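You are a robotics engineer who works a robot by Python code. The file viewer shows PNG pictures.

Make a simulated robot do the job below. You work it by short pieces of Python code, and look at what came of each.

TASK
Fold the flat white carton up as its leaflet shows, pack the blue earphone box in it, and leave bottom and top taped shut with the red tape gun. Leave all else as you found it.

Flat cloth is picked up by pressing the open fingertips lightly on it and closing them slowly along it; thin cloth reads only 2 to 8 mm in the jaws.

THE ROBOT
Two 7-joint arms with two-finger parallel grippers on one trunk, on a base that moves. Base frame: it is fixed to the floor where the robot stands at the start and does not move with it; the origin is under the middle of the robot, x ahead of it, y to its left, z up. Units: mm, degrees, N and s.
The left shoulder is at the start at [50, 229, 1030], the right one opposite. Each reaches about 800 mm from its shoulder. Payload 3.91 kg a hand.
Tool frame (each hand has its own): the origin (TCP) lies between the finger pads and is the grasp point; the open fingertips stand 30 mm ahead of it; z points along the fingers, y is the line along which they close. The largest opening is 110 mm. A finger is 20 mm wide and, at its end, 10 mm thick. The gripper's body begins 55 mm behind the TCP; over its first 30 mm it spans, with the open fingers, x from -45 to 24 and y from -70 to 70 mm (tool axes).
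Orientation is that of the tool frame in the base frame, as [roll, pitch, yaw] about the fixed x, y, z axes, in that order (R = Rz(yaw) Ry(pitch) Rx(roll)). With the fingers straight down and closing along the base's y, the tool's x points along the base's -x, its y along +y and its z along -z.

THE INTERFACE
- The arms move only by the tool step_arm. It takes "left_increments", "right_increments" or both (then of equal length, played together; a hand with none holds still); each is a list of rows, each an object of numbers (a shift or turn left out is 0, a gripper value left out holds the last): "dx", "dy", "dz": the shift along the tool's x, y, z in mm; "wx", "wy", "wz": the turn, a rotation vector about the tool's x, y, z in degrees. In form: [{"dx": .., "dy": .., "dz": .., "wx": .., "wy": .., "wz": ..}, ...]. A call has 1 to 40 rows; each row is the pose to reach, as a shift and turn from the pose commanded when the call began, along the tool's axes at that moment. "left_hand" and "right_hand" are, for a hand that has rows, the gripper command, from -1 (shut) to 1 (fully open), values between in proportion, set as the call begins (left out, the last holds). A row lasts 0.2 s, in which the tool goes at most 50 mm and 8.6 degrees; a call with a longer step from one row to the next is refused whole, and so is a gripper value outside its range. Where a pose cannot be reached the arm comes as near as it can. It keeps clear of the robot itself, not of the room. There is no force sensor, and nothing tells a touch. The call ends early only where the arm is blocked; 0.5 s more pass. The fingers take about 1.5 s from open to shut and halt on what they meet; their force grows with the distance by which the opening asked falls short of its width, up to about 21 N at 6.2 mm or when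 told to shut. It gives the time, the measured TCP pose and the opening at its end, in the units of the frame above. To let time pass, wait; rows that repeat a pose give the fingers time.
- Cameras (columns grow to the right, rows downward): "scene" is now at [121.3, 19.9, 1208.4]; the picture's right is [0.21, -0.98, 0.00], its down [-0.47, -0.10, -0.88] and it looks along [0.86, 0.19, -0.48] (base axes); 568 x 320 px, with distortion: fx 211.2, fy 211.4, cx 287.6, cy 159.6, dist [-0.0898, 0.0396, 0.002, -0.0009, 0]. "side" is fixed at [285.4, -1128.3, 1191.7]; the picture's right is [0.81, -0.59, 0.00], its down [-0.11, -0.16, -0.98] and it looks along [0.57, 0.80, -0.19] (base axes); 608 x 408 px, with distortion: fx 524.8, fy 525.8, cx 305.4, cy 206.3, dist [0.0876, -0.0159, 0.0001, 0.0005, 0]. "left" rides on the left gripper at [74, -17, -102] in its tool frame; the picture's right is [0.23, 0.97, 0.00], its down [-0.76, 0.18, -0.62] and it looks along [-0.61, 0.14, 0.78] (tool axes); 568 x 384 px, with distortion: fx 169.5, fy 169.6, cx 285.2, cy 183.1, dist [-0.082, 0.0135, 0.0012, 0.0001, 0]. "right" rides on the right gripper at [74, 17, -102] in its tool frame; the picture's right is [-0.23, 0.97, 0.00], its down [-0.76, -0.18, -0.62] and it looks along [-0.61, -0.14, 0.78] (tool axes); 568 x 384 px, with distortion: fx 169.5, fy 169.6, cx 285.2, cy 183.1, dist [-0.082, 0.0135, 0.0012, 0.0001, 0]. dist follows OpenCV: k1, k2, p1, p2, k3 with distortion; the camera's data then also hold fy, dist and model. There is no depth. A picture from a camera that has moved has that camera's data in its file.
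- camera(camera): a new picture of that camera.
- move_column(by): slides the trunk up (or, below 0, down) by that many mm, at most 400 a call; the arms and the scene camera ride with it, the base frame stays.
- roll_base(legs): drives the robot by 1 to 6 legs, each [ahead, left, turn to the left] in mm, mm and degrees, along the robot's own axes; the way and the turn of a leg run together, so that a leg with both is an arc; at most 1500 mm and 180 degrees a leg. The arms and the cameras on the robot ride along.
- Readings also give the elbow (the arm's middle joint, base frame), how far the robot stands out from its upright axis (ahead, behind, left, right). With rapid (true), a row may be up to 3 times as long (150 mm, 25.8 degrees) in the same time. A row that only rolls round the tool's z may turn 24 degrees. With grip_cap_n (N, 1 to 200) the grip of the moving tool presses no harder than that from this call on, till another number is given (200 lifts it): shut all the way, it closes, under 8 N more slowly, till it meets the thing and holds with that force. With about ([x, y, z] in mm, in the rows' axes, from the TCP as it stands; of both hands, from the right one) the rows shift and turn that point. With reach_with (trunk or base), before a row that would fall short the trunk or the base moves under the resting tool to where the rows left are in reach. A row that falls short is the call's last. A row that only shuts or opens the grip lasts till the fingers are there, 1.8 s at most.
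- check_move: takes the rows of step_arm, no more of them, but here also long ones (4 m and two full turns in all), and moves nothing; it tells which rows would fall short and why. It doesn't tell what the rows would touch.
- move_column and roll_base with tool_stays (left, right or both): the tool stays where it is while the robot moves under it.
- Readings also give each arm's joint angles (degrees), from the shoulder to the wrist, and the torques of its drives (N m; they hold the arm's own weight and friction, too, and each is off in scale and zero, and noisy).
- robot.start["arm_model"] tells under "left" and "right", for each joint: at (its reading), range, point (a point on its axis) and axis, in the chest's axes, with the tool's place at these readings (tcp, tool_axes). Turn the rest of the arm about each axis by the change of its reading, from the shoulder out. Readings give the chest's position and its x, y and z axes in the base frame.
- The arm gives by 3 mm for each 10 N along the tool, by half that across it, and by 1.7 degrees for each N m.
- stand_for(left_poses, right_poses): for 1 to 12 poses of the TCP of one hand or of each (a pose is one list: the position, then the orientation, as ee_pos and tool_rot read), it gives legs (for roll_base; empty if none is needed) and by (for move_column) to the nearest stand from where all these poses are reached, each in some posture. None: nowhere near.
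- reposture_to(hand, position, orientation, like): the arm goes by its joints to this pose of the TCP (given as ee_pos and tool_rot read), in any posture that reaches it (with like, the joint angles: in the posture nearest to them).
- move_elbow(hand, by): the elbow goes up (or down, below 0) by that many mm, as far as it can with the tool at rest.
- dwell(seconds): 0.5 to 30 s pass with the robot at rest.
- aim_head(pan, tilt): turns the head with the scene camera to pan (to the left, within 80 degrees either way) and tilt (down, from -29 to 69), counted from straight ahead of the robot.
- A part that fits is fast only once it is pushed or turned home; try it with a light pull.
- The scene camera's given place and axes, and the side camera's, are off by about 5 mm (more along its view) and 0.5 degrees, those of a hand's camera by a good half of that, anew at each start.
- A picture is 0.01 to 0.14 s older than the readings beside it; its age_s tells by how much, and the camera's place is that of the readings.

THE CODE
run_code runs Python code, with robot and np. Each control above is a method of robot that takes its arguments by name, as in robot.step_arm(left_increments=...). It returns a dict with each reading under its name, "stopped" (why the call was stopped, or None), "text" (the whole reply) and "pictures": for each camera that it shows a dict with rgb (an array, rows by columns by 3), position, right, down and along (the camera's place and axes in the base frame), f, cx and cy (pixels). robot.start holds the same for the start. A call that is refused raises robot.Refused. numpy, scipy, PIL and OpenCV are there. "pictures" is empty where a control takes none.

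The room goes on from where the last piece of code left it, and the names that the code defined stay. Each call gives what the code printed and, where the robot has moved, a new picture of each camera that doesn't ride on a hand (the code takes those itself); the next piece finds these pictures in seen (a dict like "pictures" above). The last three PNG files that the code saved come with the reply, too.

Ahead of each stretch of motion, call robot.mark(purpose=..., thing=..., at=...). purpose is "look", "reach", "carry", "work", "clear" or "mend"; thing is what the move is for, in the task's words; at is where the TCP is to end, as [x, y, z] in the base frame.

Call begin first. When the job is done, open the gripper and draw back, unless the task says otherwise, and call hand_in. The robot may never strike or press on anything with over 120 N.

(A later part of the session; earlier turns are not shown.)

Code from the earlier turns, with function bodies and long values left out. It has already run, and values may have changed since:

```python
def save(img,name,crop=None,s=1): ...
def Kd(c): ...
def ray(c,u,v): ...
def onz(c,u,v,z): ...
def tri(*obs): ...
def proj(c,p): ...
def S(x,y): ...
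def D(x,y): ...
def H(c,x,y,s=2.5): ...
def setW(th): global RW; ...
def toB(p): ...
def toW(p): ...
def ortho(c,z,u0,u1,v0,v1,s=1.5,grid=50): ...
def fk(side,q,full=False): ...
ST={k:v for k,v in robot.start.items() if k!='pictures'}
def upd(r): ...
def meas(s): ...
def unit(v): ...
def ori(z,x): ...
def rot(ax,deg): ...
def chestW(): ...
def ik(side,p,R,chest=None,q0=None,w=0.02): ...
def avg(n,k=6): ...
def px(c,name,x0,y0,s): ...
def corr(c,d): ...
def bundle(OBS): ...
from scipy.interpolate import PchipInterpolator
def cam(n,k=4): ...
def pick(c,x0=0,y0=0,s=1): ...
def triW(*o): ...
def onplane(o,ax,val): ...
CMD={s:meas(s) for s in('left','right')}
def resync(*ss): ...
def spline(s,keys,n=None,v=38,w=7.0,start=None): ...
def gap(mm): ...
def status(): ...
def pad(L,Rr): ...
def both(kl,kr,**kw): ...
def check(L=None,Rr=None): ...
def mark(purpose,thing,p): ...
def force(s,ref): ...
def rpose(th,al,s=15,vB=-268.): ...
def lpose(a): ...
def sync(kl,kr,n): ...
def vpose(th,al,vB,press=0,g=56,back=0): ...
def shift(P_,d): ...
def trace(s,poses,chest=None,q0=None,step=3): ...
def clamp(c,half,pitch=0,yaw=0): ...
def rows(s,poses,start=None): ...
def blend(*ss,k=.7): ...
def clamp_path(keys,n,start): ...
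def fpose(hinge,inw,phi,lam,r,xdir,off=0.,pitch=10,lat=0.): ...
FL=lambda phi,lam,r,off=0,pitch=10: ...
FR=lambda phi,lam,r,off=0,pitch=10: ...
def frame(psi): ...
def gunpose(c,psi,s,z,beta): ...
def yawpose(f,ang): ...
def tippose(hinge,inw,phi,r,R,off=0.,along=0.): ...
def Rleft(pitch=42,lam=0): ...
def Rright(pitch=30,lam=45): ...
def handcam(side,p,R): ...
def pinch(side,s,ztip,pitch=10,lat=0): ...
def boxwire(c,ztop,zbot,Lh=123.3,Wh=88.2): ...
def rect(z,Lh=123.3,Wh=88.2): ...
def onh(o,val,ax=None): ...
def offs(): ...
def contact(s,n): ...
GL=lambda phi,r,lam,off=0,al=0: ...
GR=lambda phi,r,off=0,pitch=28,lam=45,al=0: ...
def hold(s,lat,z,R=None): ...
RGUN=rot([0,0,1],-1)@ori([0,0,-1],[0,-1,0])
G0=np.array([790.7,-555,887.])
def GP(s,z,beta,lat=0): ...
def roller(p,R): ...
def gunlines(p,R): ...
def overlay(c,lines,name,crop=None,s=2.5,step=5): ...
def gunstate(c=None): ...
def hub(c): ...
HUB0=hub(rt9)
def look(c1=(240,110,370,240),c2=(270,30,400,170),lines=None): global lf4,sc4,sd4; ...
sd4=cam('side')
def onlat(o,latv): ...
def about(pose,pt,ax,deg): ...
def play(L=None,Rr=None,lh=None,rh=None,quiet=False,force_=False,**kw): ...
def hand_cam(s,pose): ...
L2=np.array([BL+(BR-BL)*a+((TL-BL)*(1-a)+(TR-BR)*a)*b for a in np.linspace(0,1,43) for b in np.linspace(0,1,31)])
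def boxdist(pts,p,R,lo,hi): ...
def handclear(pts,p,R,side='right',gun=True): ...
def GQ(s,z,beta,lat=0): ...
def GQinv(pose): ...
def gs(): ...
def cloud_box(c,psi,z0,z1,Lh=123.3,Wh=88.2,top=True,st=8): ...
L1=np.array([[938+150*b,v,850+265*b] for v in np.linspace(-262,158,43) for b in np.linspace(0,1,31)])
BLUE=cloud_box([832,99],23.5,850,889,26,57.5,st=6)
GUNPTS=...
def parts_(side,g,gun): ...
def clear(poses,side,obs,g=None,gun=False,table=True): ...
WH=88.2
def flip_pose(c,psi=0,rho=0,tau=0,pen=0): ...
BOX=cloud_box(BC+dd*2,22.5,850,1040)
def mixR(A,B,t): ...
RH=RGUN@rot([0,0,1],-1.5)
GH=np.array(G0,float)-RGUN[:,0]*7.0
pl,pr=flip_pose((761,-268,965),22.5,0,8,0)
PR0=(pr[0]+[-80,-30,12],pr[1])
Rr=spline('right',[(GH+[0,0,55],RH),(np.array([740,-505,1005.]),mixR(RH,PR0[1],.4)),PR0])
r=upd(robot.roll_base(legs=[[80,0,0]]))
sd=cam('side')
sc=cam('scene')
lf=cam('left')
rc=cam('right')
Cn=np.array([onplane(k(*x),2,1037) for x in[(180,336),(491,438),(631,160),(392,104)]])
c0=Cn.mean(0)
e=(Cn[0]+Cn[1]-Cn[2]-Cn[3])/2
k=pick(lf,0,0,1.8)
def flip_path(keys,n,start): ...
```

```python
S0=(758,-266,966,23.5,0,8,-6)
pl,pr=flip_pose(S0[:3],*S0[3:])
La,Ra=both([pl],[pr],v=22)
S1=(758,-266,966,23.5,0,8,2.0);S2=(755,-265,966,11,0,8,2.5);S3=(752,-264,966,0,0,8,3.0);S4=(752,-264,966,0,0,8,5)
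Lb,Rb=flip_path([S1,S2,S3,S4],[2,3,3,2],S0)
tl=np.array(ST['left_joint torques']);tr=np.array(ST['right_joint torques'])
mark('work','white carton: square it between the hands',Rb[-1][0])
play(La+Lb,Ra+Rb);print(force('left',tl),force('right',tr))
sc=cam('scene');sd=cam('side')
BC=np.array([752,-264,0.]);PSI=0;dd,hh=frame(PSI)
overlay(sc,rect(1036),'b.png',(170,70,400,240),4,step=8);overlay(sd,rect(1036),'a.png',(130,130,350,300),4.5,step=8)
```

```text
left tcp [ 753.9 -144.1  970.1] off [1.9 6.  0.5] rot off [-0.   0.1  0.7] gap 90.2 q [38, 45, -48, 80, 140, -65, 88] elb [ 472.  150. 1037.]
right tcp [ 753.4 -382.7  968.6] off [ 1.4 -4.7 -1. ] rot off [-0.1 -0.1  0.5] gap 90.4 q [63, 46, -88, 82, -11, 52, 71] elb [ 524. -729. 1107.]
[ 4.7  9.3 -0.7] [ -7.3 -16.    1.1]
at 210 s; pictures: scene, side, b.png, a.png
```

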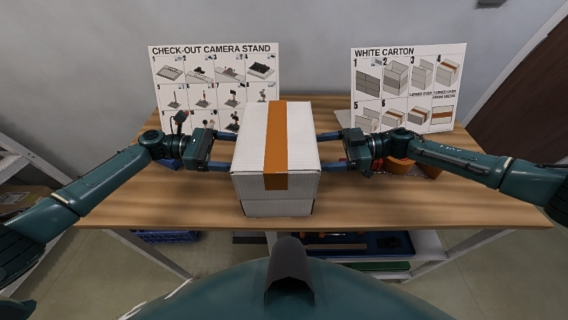

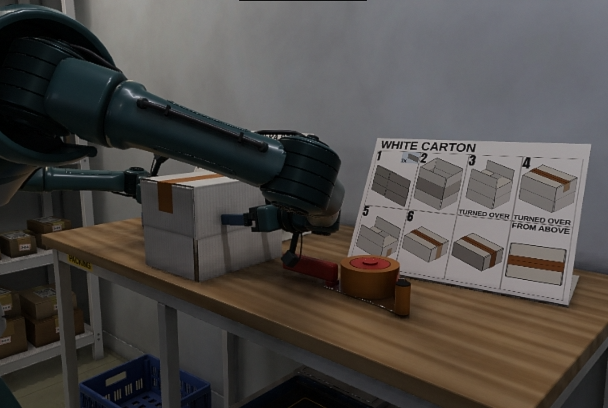

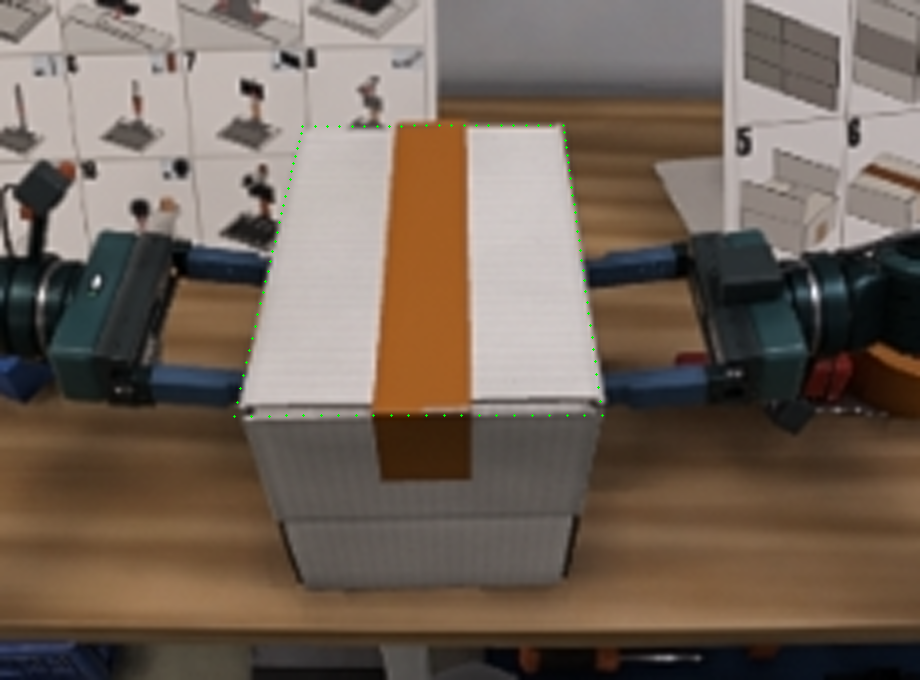

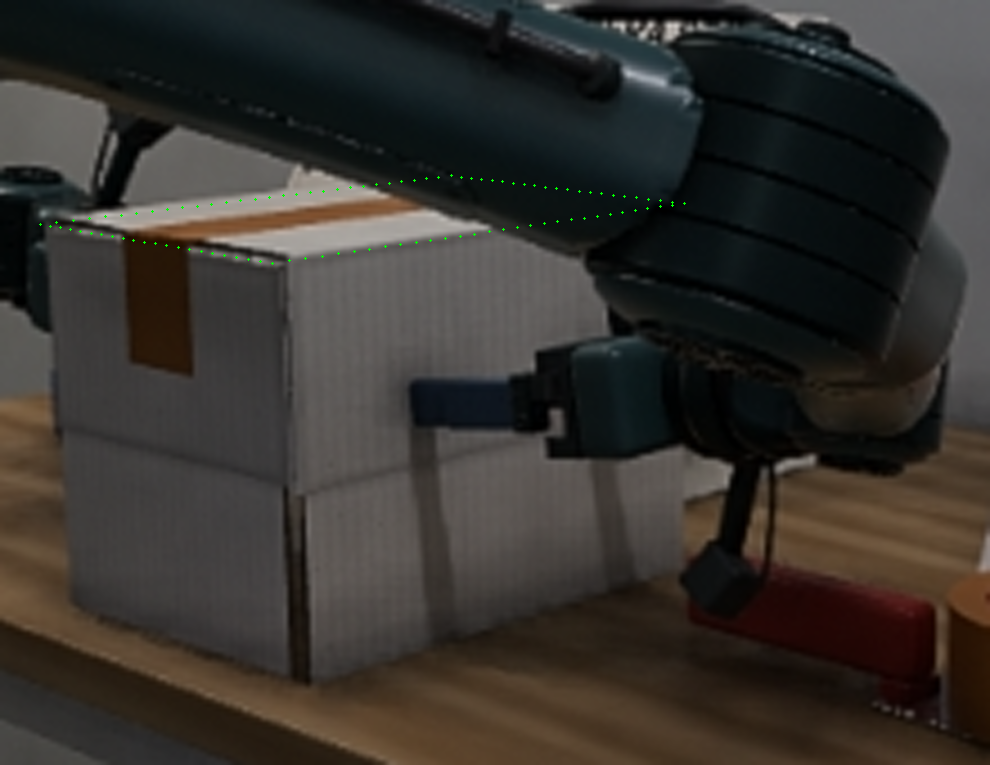

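```python
keys=[(752,-264,1000,0,4,8,5),(752,-262,1038,0,35,5,5),(752,-260,1040,0,85,0,5),(752,-258,1018,0,135,-10,5),(751,-256,975,0,172,-20,5),(751,-255,936,0,180,-25,5)]
Lb,Rb=flip_path(keys,[3,5,7,7,6,4],S4)
def boxlow(c,rho): r=np.radians(rho);return c[2]-(123.3*abs(np.sin(r))+(116*np.cos(r) if rho<90 else -73.5*np.cos(r)))-850
K=np.array([S4]+keys,float);t=np.r_[0,np.cumsum([3,5,7,7,6,4])];V=PchipInterpolator(t,K)(np.arange(1,t[-1]+1));print([round(boxlow(x[:3],x[4])) for x in V],np.diff(V[:,4]).max())
clear(Lb,'left',{'blue':BLUE,'L1':L1});clear(Rb,'right',{'gun':GUNPTS,'L2':L2})
mark('carry','white carton: turn it upright',Rb[-1][0])
play(Lb,Rb)
sc=cam('scene');sd=cam('side')
overlay(sc,rect(936+31),'b.png',(170,60,400,240),4,step=8);overlay(sd,rect(936+31)+rect(936-73.5),'a.png',(130,130,350,300),4.5,step=8)
```

```text
[11, 20, 26, 29, 29, 27, 25, 22, 20, 20, 22, 27, 35, 45, 57, 63, 54, 45, 38, 33, 30, 29, 29, 30, 33, 35, 36, 35, 32, 27, 21, 12] 7.55054855431035
left {'blue': (54, 'cam', 31), 'L1': (146, 'rail', 0), 'table': (44, 'cam', 31)}
right {'gun': (24, 'cam', 0), 'L2': (120, 'cam', 16), 'table': (45, 'cam', 0)}
left tcp [ 751.3 -135.5  946.7] off [ 0.3  5.7 -0.3] rot off [ 0.4 -0.2  0.1] gap 90.7 q [30, 36, -26, 85, 105, -78, -74] elb [462. 115. 994.]
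right tcp [ 755.1 -374.1  947.9] off [ 4.1 -5.4  0.9] rot off [-0.4 -0.  -0.2] gap 89.8 q [48, 42, -60, 86, -59, 56, -75] elb [ 501. -711. 1052.]
at 216 s; pictures: scene, side, b.png, a.png
```

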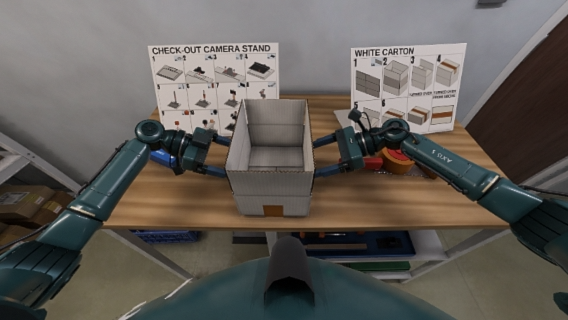

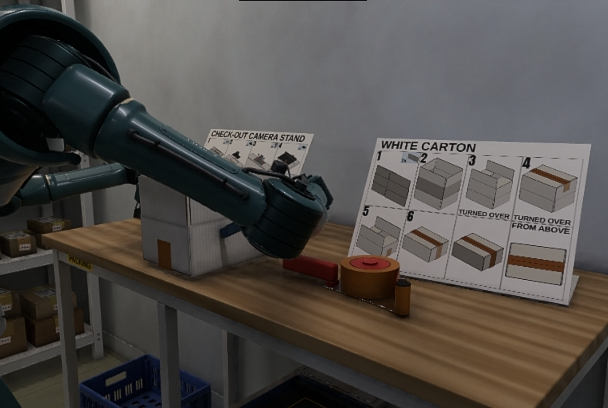

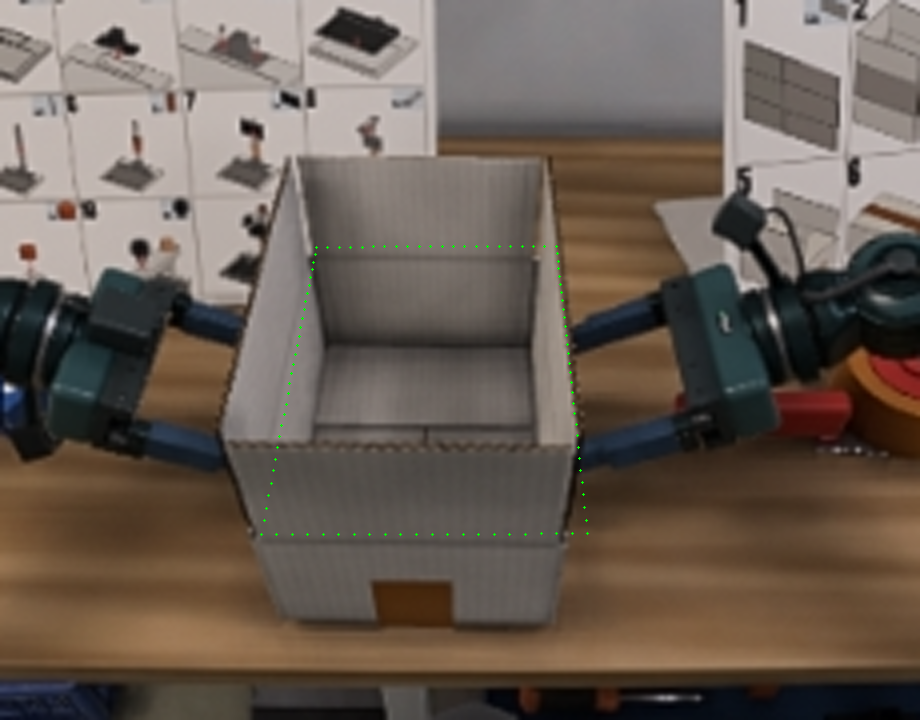

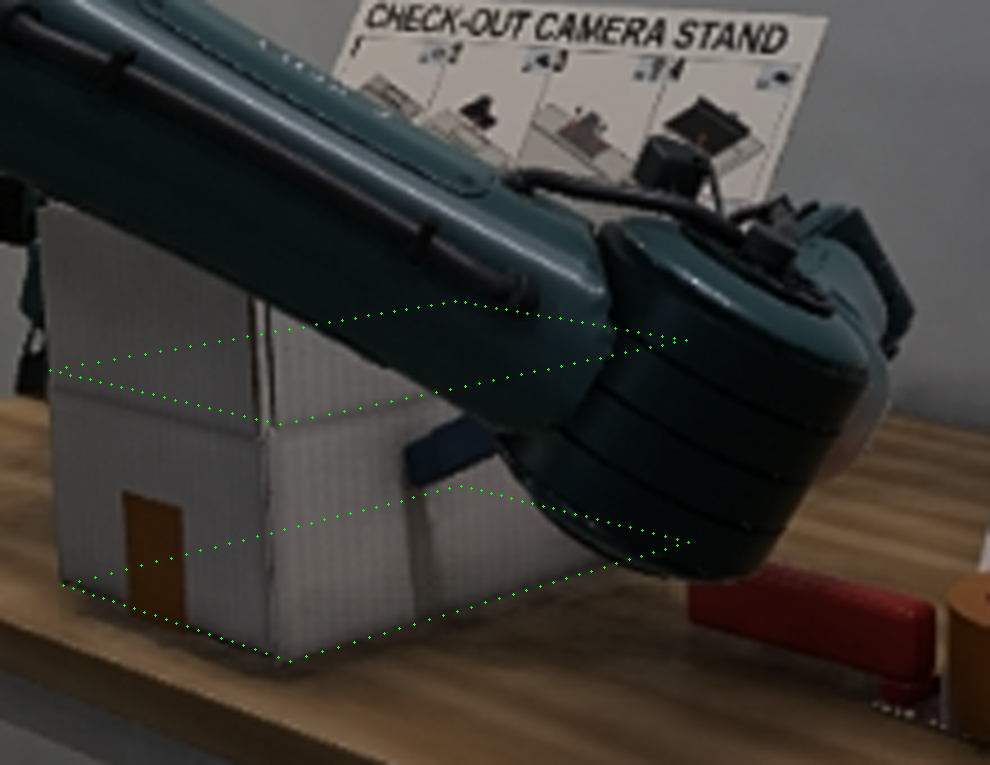

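```python
T0=keys[-1]
keys2=[(751,-255,923.5,0,180,-25,4),(751,-254,923.5,12,180,-25,2.5),(751,-252,923.5,25,180,-25,2.2),(751,-252,924,25,180,-25,-14)]
Lb,Rb=flip_path(keys2,[3,3,4,3],T0)
clear(Lb,'left',{'blue':BLUE,'L1':L1});clear(Rb,'right',{'gun':GUNPTS,'L2':L2})
print(onplane(pick(sd4,0,0,1)(0,0),2,850) if False else '')
mark('carry','white carton: set it down upright',Rb[-1][0])
play(Lb,Rb)
sc=cam('scene');sd=cam('side')
BC=np.array([751,-252,0.]);PSI=25;dd,hh=frame(PSI)
overlay(sc,rect(953)+rect(1036),'b.png',(130,60,400,240),3.6,step=8);overlay(sd,rect(953)+rect(850),'a.png',(130,130,350,300),4.5,step=8)
import linecache
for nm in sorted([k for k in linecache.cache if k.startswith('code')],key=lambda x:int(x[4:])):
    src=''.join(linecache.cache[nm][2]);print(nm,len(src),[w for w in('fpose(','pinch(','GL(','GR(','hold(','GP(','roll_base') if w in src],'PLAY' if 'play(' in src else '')
```

```text
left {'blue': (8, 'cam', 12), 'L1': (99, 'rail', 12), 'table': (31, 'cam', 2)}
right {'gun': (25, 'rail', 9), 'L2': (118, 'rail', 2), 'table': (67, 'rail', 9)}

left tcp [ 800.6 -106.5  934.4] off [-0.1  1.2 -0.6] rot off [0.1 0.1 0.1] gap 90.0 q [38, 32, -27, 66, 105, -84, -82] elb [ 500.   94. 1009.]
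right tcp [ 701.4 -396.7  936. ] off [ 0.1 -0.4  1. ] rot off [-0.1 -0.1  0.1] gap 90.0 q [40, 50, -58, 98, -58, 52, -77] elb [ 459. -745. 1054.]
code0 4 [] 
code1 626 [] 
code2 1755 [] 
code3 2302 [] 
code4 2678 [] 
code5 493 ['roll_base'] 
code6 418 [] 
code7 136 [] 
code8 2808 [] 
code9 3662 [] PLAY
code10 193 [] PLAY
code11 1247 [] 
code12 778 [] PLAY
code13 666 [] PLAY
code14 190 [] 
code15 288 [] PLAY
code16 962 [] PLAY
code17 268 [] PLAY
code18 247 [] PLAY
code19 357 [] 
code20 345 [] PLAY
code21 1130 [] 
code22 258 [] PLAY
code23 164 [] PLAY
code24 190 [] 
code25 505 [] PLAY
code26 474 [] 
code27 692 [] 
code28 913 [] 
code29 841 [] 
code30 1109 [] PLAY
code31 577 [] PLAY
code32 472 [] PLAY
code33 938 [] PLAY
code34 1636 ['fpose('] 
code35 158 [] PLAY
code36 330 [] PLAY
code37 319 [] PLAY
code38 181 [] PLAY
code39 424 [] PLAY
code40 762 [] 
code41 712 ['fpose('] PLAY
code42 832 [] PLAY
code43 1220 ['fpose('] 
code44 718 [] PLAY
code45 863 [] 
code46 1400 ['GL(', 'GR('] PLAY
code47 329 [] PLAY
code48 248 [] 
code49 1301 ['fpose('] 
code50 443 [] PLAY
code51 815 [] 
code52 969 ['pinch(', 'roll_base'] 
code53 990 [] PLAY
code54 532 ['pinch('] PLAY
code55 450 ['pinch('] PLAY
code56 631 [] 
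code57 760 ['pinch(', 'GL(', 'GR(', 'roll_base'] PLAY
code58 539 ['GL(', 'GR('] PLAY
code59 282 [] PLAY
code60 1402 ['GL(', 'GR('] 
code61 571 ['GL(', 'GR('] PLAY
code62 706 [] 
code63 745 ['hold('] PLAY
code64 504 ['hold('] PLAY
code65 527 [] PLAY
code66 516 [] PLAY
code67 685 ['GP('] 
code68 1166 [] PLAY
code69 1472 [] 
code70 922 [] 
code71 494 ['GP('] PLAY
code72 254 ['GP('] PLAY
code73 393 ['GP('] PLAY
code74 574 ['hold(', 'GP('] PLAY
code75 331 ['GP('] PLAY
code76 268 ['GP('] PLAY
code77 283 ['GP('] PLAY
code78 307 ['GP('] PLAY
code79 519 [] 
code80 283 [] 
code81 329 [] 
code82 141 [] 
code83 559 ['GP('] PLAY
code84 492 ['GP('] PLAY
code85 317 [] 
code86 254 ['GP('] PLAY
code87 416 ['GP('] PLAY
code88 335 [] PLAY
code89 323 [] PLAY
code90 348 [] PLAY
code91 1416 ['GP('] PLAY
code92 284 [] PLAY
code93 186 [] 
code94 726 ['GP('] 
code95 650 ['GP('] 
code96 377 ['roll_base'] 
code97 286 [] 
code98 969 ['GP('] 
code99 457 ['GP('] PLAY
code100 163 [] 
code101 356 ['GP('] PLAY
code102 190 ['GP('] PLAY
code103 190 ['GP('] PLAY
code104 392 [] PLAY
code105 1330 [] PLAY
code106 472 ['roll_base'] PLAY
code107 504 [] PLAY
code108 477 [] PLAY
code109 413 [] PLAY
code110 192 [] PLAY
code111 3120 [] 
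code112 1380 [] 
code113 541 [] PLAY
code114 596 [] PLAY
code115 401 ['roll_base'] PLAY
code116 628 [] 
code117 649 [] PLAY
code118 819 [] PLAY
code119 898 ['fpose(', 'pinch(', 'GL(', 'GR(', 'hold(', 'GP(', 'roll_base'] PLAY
at 220 s; pictures: scene, side, b.png, a.png
```

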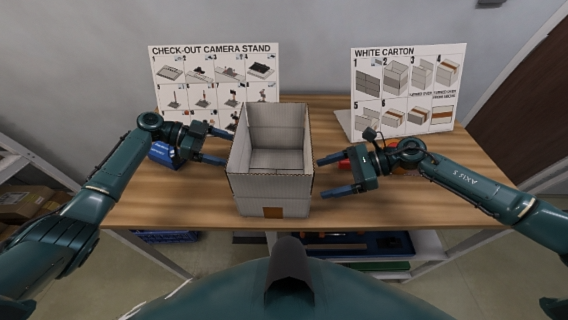

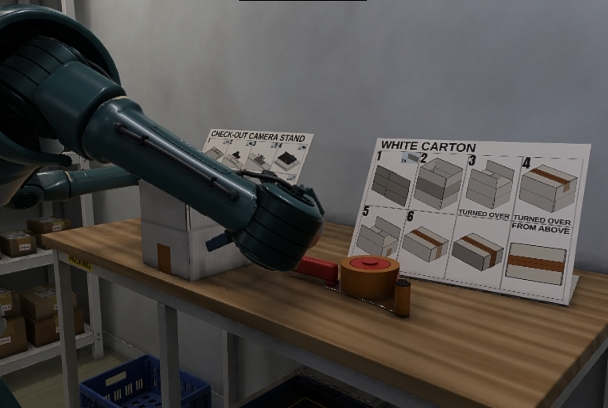

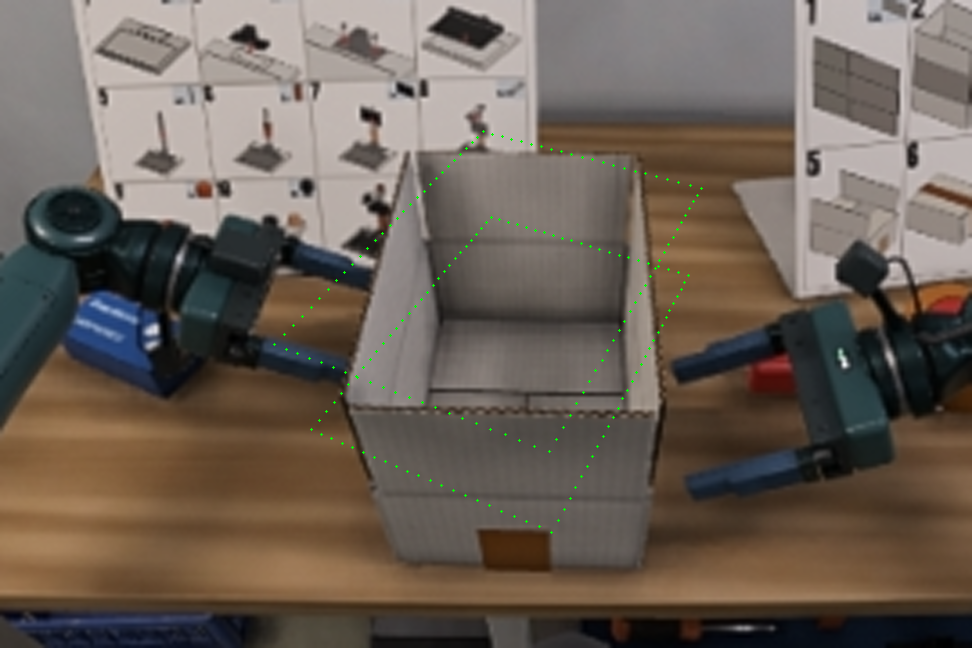

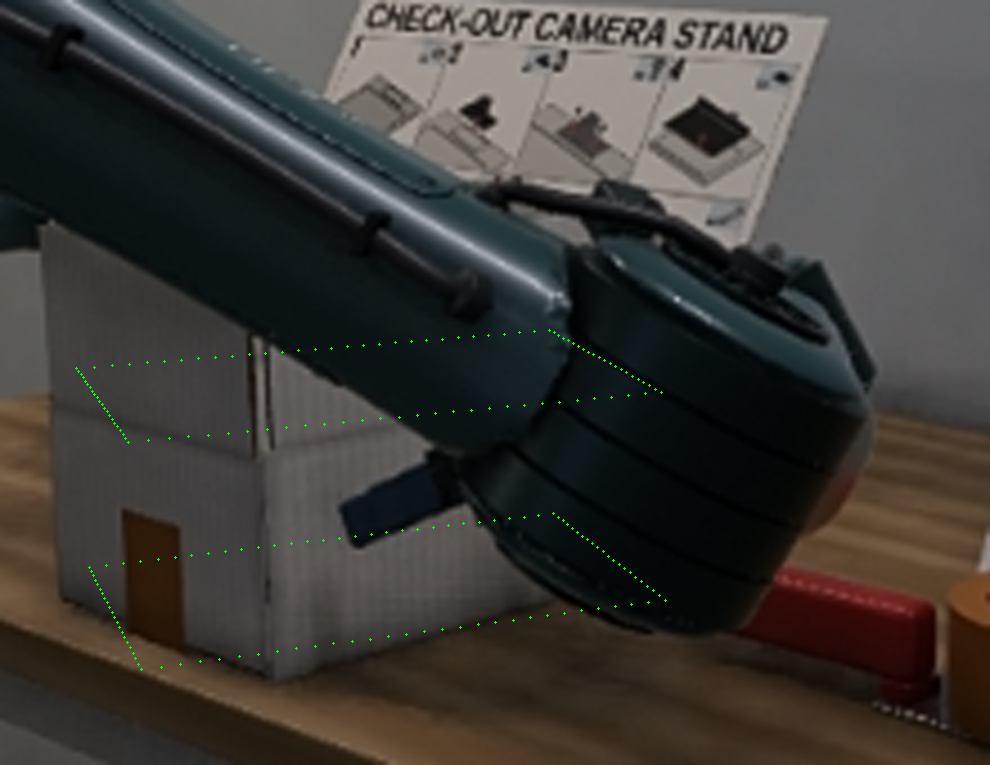

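```python
k=pick(sc,130,60,3.6)
Cn=np.array([onplane(k(*x),2,z) for x,z in[((398,563),850),((645,568),850),((372,492),950),((652,497),950)]]);print(Cn)
k=pick(sd,130,130,4.5);print([onplane(k(*x),2,850) for x in[(62,601),(274,680)]])
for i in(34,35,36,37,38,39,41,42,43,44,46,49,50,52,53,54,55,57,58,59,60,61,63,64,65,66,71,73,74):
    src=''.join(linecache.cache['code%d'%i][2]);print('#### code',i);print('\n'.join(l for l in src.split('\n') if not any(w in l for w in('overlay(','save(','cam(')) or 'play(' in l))
```

```text
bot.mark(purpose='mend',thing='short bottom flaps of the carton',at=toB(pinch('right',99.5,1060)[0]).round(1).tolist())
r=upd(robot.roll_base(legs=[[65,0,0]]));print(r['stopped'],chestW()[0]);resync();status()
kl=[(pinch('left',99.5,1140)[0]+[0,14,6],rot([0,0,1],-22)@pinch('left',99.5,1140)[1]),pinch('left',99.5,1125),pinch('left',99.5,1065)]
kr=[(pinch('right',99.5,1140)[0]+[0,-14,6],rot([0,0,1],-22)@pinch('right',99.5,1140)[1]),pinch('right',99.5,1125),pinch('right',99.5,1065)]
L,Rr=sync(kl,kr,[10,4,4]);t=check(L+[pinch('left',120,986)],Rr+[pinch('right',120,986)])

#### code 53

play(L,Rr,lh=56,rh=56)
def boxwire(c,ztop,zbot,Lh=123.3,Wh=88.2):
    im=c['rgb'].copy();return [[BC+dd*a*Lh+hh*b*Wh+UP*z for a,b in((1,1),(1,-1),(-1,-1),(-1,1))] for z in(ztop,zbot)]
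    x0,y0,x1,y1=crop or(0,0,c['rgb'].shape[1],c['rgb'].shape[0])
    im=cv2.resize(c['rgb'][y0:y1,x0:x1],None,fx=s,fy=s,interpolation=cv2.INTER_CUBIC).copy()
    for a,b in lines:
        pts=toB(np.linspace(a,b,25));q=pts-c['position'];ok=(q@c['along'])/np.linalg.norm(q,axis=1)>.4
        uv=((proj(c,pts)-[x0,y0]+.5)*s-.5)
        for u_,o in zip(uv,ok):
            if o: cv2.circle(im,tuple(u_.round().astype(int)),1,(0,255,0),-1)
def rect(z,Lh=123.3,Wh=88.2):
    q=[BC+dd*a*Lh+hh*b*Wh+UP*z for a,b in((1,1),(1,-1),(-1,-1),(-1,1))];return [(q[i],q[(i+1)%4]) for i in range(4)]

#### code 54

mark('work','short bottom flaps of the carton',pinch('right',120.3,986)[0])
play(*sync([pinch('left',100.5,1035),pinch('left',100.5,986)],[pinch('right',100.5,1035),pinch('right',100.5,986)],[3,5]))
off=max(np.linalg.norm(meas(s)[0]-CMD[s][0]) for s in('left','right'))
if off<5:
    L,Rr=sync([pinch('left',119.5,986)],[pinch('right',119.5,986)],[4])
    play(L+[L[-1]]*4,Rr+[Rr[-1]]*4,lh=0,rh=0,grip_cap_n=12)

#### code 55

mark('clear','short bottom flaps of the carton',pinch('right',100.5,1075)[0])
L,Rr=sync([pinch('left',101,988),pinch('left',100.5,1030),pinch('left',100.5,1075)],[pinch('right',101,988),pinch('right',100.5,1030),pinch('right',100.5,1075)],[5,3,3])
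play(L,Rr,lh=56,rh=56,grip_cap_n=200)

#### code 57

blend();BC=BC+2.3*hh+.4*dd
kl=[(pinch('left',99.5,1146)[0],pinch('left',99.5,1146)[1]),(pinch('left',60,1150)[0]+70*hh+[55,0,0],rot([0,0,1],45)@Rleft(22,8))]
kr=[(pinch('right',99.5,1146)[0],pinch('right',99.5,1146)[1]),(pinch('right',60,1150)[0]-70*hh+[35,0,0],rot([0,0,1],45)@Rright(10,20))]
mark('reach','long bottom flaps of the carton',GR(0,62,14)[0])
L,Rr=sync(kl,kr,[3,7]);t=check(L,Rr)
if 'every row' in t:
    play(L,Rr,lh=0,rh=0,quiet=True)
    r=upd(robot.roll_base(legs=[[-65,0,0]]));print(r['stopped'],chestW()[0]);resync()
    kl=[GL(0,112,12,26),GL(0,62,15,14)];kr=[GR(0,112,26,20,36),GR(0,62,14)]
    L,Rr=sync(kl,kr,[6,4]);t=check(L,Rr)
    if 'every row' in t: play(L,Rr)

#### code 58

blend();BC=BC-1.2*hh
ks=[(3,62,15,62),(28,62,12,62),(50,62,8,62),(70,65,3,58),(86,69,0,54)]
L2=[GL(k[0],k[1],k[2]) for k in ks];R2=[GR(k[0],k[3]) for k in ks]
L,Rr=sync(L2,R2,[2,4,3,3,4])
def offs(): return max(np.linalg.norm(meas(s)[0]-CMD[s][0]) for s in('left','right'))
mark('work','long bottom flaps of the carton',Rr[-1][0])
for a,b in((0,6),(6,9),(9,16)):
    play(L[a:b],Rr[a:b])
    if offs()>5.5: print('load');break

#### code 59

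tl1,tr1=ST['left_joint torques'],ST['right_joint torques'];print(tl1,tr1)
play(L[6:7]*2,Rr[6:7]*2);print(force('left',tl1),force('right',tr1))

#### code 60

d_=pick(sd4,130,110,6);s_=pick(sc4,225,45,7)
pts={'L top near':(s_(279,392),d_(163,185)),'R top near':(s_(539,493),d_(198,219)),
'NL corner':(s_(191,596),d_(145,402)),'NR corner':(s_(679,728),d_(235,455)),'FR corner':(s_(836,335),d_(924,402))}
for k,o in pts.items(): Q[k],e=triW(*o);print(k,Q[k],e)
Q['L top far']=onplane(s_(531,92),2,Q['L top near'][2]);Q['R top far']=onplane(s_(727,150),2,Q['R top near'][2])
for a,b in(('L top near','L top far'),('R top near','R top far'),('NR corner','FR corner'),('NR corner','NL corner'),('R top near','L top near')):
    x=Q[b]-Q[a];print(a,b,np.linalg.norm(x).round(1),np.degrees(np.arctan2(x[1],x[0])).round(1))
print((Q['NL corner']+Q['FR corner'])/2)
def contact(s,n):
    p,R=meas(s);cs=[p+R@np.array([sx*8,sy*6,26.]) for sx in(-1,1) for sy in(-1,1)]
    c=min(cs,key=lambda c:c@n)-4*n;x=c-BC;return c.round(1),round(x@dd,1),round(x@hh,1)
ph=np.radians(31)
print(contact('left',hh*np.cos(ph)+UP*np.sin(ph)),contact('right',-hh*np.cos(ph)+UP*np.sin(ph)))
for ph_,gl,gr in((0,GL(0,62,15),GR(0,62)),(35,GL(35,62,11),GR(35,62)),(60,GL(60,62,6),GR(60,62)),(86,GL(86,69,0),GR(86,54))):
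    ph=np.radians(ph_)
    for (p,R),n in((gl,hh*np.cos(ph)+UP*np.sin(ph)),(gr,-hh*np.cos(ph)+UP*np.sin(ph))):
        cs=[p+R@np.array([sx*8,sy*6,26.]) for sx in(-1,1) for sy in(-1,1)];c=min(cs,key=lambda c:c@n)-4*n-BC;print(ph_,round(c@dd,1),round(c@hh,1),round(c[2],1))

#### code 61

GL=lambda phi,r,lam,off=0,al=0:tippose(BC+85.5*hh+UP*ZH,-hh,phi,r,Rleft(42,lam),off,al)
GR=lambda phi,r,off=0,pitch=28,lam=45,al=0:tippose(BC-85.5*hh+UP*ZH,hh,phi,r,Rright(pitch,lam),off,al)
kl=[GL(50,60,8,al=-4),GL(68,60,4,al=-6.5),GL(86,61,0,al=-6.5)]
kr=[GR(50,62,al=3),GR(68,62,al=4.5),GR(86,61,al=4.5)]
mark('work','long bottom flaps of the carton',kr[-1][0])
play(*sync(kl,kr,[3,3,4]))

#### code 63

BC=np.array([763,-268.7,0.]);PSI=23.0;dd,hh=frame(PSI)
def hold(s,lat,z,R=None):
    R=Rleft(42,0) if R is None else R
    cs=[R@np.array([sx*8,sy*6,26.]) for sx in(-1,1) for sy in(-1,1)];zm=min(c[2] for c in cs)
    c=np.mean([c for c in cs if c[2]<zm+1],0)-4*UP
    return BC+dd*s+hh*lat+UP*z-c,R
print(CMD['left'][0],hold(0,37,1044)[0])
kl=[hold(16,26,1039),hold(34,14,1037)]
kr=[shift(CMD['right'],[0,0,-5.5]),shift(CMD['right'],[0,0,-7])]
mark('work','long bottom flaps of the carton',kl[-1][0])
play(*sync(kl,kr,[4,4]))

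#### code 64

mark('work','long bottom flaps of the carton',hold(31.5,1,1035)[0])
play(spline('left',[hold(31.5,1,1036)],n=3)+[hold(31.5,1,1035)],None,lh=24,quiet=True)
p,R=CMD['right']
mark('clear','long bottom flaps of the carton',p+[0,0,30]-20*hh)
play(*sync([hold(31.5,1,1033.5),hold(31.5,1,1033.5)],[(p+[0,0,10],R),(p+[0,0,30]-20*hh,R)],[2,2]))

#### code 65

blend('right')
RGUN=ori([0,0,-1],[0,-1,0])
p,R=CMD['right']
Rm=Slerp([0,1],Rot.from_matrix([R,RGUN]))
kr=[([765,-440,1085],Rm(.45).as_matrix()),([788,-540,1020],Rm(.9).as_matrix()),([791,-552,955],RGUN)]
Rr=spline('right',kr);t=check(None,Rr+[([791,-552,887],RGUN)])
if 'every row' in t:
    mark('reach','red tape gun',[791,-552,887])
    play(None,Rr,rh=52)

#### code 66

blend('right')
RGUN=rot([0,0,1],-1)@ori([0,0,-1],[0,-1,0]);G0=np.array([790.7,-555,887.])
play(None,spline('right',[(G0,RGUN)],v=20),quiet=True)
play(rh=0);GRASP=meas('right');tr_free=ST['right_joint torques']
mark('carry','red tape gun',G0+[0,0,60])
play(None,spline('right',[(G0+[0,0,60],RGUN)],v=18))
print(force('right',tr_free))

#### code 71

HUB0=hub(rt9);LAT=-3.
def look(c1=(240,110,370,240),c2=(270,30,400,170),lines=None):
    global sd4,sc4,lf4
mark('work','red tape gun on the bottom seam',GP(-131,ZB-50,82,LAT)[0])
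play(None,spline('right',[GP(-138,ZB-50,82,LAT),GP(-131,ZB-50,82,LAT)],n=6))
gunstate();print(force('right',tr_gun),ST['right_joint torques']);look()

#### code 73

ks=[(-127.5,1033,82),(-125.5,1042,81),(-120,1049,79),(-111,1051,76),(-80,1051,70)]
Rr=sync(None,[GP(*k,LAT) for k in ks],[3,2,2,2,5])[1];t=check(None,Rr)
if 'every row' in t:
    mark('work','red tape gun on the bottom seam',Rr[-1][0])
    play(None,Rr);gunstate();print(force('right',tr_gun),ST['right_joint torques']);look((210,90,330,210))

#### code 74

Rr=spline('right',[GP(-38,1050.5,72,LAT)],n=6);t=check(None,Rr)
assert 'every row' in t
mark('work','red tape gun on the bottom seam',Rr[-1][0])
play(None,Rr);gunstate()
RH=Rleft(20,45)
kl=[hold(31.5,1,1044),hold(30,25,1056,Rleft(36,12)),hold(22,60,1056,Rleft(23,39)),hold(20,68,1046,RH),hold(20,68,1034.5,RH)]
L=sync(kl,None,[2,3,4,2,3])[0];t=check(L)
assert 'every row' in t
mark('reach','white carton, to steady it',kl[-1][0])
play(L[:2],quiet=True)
at 220 s; pictures: none, as the robot has not moved
```

```python
k=pick(sc,130,60,3.6)
Cn=np.array([onplane(k(*x),2,z) for x,z in[((398,563),850),((645,568),850),((372,492),950),((652,497),950)]]);print(Cn)
k=pick(sd,130,130,4.5);print([onplane(k(*x),2,850) for x in[(62,601),(274,680)]])
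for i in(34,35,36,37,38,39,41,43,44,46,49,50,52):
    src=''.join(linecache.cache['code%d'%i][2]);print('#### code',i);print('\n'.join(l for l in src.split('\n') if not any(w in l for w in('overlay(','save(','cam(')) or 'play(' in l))
```

```text
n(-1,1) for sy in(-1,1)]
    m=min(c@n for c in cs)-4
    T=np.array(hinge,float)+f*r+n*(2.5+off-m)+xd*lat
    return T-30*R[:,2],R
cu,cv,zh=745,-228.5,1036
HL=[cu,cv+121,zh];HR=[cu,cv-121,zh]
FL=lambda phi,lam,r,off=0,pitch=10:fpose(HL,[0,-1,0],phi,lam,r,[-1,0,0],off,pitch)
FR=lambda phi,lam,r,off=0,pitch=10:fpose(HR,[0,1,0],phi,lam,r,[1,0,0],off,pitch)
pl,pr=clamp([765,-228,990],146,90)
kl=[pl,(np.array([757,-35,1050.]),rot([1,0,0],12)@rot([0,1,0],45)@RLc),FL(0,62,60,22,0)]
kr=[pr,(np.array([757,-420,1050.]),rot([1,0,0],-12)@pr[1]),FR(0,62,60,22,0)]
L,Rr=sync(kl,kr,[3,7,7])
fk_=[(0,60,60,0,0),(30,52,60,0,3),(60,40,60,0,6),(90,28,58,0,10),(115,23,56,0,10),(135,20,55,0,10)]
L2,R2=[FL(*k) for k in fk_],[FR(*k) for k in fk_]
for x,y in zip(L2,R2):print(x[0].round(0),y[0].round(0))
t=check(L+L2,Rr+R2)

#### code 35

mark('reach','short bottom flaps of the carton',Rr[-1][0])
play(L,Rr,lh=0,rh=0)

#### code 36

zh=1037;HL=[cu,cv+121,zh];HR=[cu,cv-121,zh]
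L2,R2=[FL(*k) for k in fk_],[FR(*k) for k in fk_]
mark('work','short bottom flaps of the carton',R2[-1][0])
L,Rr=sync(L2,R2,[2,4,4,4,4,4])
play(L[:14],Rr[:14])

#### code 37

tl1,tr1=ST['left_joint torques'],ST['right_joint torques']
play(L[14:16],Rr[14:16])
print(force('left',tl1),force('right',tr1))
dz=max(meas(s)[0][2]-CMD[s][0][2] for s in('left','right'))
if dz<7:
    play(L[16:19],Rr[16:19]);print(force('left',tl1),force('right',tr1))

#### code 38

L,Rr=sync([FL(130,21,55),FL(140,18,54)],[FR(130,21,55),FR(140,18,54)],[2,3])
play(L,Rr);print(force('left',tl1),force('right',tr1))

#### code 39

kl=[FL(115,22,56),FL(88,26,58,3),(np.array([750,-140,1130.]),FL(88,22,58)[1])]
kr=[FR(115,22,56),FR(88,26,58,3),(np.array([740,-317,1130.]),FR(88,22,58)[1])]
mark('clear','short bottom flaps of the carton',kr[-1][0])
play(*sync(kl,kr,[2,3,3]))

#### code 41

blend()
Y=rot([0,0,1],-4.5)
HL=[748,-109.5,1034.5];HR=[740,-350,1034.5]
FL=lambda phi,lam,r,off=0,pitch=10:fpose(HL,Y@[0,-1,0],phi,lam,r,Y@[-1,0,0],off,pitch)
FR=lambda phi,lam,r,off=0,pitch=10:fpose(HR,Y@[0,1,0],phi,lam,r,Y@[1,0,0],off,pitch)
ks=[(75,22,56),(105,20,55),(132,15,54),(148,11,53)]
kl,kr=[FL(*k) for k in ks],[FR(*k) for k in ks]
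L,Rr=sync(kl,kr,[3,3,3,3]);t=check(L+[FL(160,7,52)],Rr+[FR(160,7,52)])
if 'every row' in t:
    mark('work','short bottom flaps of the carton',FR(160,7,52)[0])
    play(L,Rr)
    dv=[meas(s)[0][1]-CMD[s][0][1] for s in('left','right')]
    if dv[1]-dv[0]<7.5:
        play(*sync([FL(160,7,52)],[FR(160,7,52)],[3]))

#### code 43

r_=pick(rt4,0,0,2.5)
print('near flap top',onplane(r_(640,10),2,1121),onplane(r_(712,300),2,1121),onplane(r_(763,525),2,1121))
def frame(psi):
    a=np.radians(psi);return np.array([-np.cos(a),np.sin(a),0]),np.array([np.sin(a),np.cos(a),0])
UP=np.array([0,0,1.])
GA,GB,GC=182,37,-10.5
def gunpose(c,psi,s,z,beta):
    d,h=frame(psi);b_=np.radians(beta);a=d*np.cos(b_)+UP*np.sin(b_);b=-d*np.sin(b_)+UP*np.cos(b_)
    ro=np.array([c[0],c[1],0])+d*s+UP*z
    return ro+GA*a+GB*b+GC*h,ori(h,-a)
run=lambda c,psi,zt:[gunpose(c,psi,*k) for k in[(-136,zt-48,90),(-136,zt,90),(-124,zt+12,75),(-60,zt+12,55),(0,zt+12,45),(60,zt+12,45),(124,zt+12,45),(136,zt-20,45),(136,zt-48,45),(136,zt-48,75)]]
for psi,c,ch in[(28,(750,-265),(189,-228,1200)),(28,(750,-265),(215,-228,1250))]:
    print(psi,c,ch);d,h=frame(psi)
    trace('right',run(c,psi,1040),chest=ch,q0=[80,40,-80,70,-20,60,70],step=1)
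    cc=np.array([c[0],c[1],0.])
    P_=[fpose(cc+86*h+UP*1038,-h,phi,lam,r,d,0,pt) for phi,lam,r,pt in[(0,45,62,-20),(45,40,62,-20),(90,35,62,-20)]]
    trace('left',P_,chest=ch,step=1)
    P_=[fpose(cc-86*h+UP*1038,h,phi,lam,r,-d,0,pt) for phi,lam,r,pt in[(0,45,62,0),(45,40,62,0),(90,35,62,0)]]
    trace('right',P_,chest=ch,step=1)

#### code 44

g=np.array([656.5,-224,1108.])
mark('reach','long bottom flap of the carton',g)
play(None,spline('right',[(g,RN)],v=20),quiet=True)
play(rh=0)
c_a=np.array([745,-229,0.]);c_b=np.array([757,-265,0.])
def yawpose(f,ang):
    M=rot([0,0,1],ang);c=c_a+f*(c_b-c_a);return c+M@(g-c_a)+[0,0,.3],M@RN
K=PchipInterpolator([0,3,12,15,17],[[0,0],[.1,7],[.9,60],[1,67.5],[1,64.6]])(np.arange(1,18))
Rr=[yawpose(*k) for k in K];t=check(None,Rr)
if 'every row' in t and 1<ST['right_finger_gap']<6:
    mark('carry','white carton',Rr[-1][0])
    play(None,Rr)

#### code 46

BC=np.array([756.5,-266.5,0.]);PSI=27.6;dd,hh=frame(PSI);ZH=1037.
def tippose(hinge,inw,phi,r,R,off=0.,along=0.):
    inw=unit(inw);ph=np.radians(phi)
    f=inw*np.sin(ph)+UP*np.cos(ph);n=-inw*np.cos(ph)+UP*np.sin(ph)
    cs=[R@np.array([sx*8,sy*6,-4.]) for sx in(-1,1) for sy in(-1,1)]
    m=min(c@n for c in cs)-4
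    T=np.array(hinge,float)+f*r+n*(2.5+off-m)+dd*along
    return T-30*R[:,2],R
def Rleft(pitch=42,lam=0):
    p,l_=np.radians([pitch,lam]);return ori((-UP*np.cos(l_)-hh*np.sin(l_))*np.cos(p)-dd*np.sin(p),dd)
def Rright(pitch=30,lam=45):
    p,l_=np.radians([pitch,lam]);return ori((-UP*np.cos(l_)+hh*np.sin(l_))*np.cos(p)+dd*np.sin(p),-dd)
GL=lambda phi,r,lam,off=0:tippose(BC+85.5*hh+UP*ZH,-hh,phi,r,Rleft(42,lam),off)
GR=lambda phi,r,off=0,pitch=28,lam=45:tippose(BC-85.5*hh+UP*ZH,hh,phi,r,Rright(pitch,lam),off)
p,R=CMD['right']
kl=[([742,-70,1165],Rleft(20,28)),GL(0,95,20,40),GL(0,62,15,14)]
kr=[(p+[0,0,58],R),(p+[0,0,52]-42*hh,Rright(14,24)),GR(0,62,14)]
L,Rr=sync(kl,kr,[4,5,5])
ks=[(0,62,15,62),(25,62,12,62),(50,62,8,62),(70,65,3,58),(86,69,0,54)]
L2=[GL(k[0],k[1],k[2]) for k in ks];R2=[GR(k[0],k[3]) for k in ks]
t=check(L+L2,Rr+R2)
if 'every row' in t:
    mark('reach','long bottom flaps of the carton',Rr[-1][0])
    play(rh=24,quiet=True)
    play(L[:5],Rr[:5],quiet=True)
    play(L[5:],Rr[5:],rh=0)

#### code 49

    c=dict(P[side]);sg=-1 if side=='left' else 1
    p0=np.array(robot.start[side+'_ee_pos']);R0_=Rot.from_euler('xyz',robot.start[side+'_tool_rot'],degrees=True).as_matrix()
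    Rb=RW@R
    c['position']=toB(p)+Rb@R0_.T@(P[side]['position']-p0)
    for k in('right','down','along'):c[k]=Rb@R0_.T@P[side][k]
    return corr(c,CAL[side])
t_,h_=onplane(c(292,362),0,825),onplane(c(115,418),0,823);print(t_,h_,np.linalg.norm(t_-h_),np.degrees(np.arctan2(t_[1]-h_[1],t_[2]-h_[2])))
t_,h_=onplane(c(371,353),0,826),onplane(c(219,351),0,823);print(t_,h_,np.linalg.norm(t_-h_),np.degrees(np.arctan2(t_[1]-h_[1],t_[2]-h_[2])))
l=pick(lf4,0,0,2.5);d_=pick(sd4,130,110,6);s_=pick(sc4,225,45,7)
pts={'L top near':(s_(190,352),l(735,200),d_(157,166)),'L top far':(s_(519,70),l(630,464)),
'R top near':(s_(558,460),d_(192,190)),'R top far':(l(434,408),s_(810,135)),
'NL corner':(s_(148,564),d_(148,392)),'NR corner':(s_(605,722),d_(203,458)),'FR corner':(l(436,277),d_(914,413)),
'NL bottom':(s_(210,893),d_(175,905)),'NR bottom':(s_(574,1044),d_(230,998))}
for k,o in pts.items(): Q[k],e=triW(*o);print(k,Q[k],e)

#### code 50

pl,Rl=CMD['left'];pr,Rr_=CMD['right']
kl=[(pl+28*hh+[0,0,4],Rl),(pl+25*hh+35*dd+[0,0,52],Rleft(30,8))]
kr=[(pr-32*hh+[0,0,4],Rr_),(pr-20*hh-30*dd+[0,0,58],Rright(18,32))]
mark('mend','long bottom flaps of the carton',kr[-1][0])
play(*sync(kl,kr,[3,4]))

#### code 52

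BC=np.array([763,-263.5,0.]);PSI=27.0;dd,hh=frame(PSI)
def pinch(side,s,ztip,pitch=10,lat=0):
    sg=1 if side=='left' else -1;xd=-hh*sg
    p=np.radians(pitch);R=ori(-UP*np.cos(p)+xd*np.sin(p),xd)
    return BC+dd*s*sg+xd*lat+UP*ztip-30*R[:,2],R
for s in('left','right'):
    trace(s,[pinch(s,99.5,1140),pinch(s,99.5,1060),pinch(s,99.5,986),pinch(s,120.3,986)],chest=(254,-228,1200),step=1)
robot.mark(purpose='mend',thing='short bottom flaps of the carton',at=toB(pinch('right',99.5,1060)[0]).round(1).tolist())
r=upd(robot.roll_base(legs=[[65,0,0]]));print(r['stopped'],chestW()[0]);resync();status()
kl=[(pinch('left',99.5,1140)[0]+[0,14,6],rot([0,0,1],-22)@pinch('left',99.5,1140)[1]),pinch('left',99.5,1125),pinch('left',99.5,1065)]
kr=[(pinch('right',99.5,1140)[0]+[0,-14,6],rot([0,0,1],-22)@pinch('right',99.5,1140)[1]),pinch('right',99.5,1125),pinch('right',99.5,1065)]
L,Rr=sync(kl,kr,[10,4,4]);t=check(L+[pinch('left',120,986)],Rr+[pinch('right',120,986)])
at 220 s; pictures: none, as the robot has not moved
```

```python
k=pick(sc,130,60,3.6)
Cn=np.array([onplane(k(*x),2,z) for x,z in[((398,563),850),((645,568),850),((372,492),950),((652,497),950)]]);print(Cn)
k=pick(sd,130,130,4.5);print([onplane(k(*x),2,850) for x in[(62,601),(274,680)]])
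print(triW(pick(sc,130,60,3.6)(652,497),k(262,458)),triW(pick(sc,130,60,3.6)(372,492),k(52,408)),triW(pick(sc,130,60,3.6)(349,406),k(40,226)))
```

```text
[[ 632.7 -166.5  850. ]
 [ 628.7 -344.8  850. ]
 [ 630.8 -167.9  950. ]
 [ 627.1 -341.3  950. ]]
[array([ 635.6, -162.2,  850. ]), array([ 631. , -336.8,  850. ])]
(array([ 626.7, -341.3,  950.9]), [0.1, 0.1]) (array([ 633.4, -166.9,  946.5]), [0.4, 0.4]) (array([ 631.7, -171.8, 1034.7]), [0.5, 0.5])
at 220 s; pictures: none, as the robot has not moved
```

```python
RLp,RRp=CMD['left'][1],CMD['right'][1]
def pins(c,psi,pen,xs=96,z=925,yawL=0):
    out=[];M=rot([0,0,1],-psi)
    for sg,R in((1,rot([0,0,1],yawL)@RLp),(-1,RRp)):
        n=M@np.array([0,sg,0.]);n5=rot([0,0,1],-psi-3)@np.array([0,sg,0.]);P=np.array([c[0],c[1],z])+M@np.array([sg*xs,sg*WH,0])
        ci=min((R@np.array([a*7,b*6,26.]) for a in(-1,1) for b in(-1,1)),key=lambda x:x@n5)
        out.append((P+n*(4-pen)-ci,R))
    return out
ks=[(752.5,-257,1.6,-16),(752.5,-257,1.6,-1),(752,-256,8,1),(751,-254,17,1),(750,-252,25.5,1),(750,-252,25.5,-14)]
V=PchipInterpolator([0,2,4,6,9,11],np.array(ks))(np.arange(0,12));P_=[pins(x[:2],x[2],x[3]) for x in V]
La,Ra=sync([P_[0][0]],[P_[0][1]],[5]);La+=[p[0] for p in P_[1:]];Ra+=[p[1] for p in P_[1:]]
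check(La,Ra);trace('left',La,q0=ST['left_joint angles']);trace('right',Ra,q0=ST['right_joint angles'])
clear(La,'left',{'blue':BLUE,'L1':L1});clear(Ra,'right',{'gun':GUNPTS})
BOX=cloud_box((750,-252),25.5,850,1039,top=False);clear(La[-3:],'left',{'box':BOX});clear(Ra[-3:],'right',{'box':BOX})
```

```text
every row is in reach
left 0 [ 812. -111.  934.] [ 41.  30. -28.  62. 104. -85. -84.] 0.0 0.0 [ 513.   87. 1012.]
left 3 [ 846. -122.  931.] [ 49.  24. -30.  48. 103. -86. -89.] 0.0 0.0 [ 546.   59. 1030.]
left 6 [ 857. -140.  930.] [ 51.  21. -31.  44. 102. -85. -90.] 0.0 0.0 [ 558.   44. 1036.]
left 9 [ 871. -160.  930.] [ 55.  17. -32.  38. 101. -84. -92.] 0.0 0.0 [ 573.   23. 1047.]
left 12 [ 881. -182.  930.] [ 58.  14. -33.  32. 100. -83. -93.] 0.0 0.0 [ 585.    3. 1057.]
left 15 [ 888. -171.  930.] [ 61.  12. -31.  23.  99. -85. -98.] 0.0 0.0 [ 595.   -5. 1073.]
left 15 [ 888. -171.  930.] [ 61.  12. -31.  23.  99. -85. -98.] 0.0 0.0 [ 595.   -5. 1073.]
right 0 [ 691. -395.  934.] [ 39.  52. -58. 100. -58.  51. -76.] 0.0 0.0 [ 455. -750. 1053.]
right 3 [ 658. -390.  931.] [ 36.  55. -59. 107. -60.  46. -75.] 0.0 0.0 [ 438. -762. 1057.]
right 6 [ 648. -374.  930.] [ 36.  54. -61. 109. -63.  44. -72.] 0.0 0.0 [ 440. -759. 1054.]
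right 9 [ 632. -350.  930.] [ 37.  53. -64. 113. -68.  40. -66.] 0.0 0.0 [ 444. -753. 1050.]
right 12 [ 619. -323.  930.] [ 38.  50. -67. 115. -75.  36. -60.] 0.0 0.0 [ 454. -744. 1044.]
right 15 [ 612. -333.  930.] [ 37.  53. -66. 117. -73.  36. -61.] 0.0 0.0 [ 444. -752. 1048.]
right 15 [ 612. -333.  930.] [ 37.  53. -66. 117. -73.  36. -61.] 0.0 0.0 [ 445. -752. 1048.]
left {'blue': (4, 'cam', 2), 'L1': (20, 'rail', 15), 'table': (26, 'cam', 4)}
right {'gun': (30, 'rail', 0), 'table': (62, 'rail', 4)}
left {'box': (27, 'rail', 0), 'table': (26, 'cam', 0)}
right {'box': (34, 'rail', 0), 'table': (62, 'rail', 0)}
at 220 s; pictures: scene, side
```

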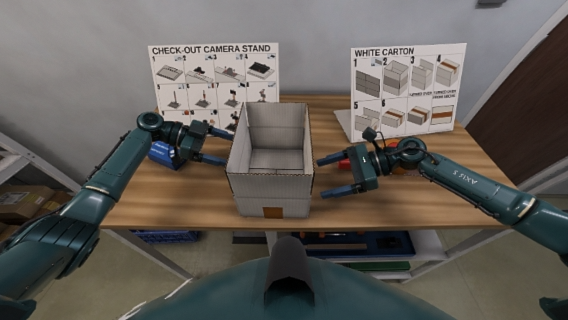

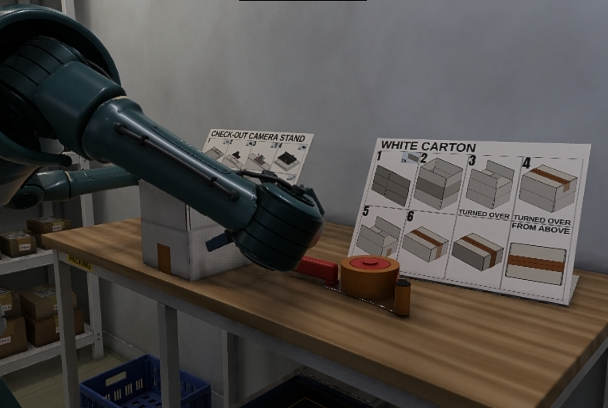

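```python
P_=[(pins(x[:2],x[2],x[3],xs=92,z=939,yawL=5)[0],pins(x[:2],x[2],x[3],xs=96,z=935)[1]) for x in V]
La,Ra=sync([(np.array([815,-124,946.]),RLp),P_[0][0]],[shift(CMD['right'],[-18,2,3]),P_[0][1]],[2,3]);La+=[p[0] for p in P_[1:]];Ra+=[p[1] for p in P_[1:]]
clear(La,'left',{'blue':BLUE,'L1':L1});clear(La[-3:],'left',{'box':BOX})
mark('work','white carton: turn it on the table',Ra[-3][0])
play(La,Ra,lh=0,rh=0)
sc=cam('scene');sd=cam('side')
BC=np.array([750,-252,0.]);PSI=25.5;dd,hh=frame(PSI)
overlay(sc,rect(952)+rect(1037),'b.png',(130,60,400,240),3.6,step=8);overlay(sd,rect(952)+rect(850),'a.png',(130,130,350,300),4.5,step=8)
```

```text
left {'blue': (18, 'cam', 4), 'L1': (37, 'rail', 15), 'table': (39, 'cam', 0)}
left {'box': (19, 'rail', 0), 'table': (40, 'cam', 0)}
left tcp [ 881.6 -168.5  943.5] off [-0.8  0.3 -0.1] rot off [-0.1  0.2 -0.1] gap 0.0 q [53, 18, -30, 44, 98, -80, -85] elb [ 567.   24. 1042.]
right tcp [ 612.4 -334.2  939.9] off [ 0.8 -1.1  0.3] rot off [-0.1  0.   0.1] gap 0.0 q [38, 53, -67, 118, -74, 36, -60] elb [ 447. -757. 1057.]
at 224 s; pictures: scene, side, b.png, a.png
```

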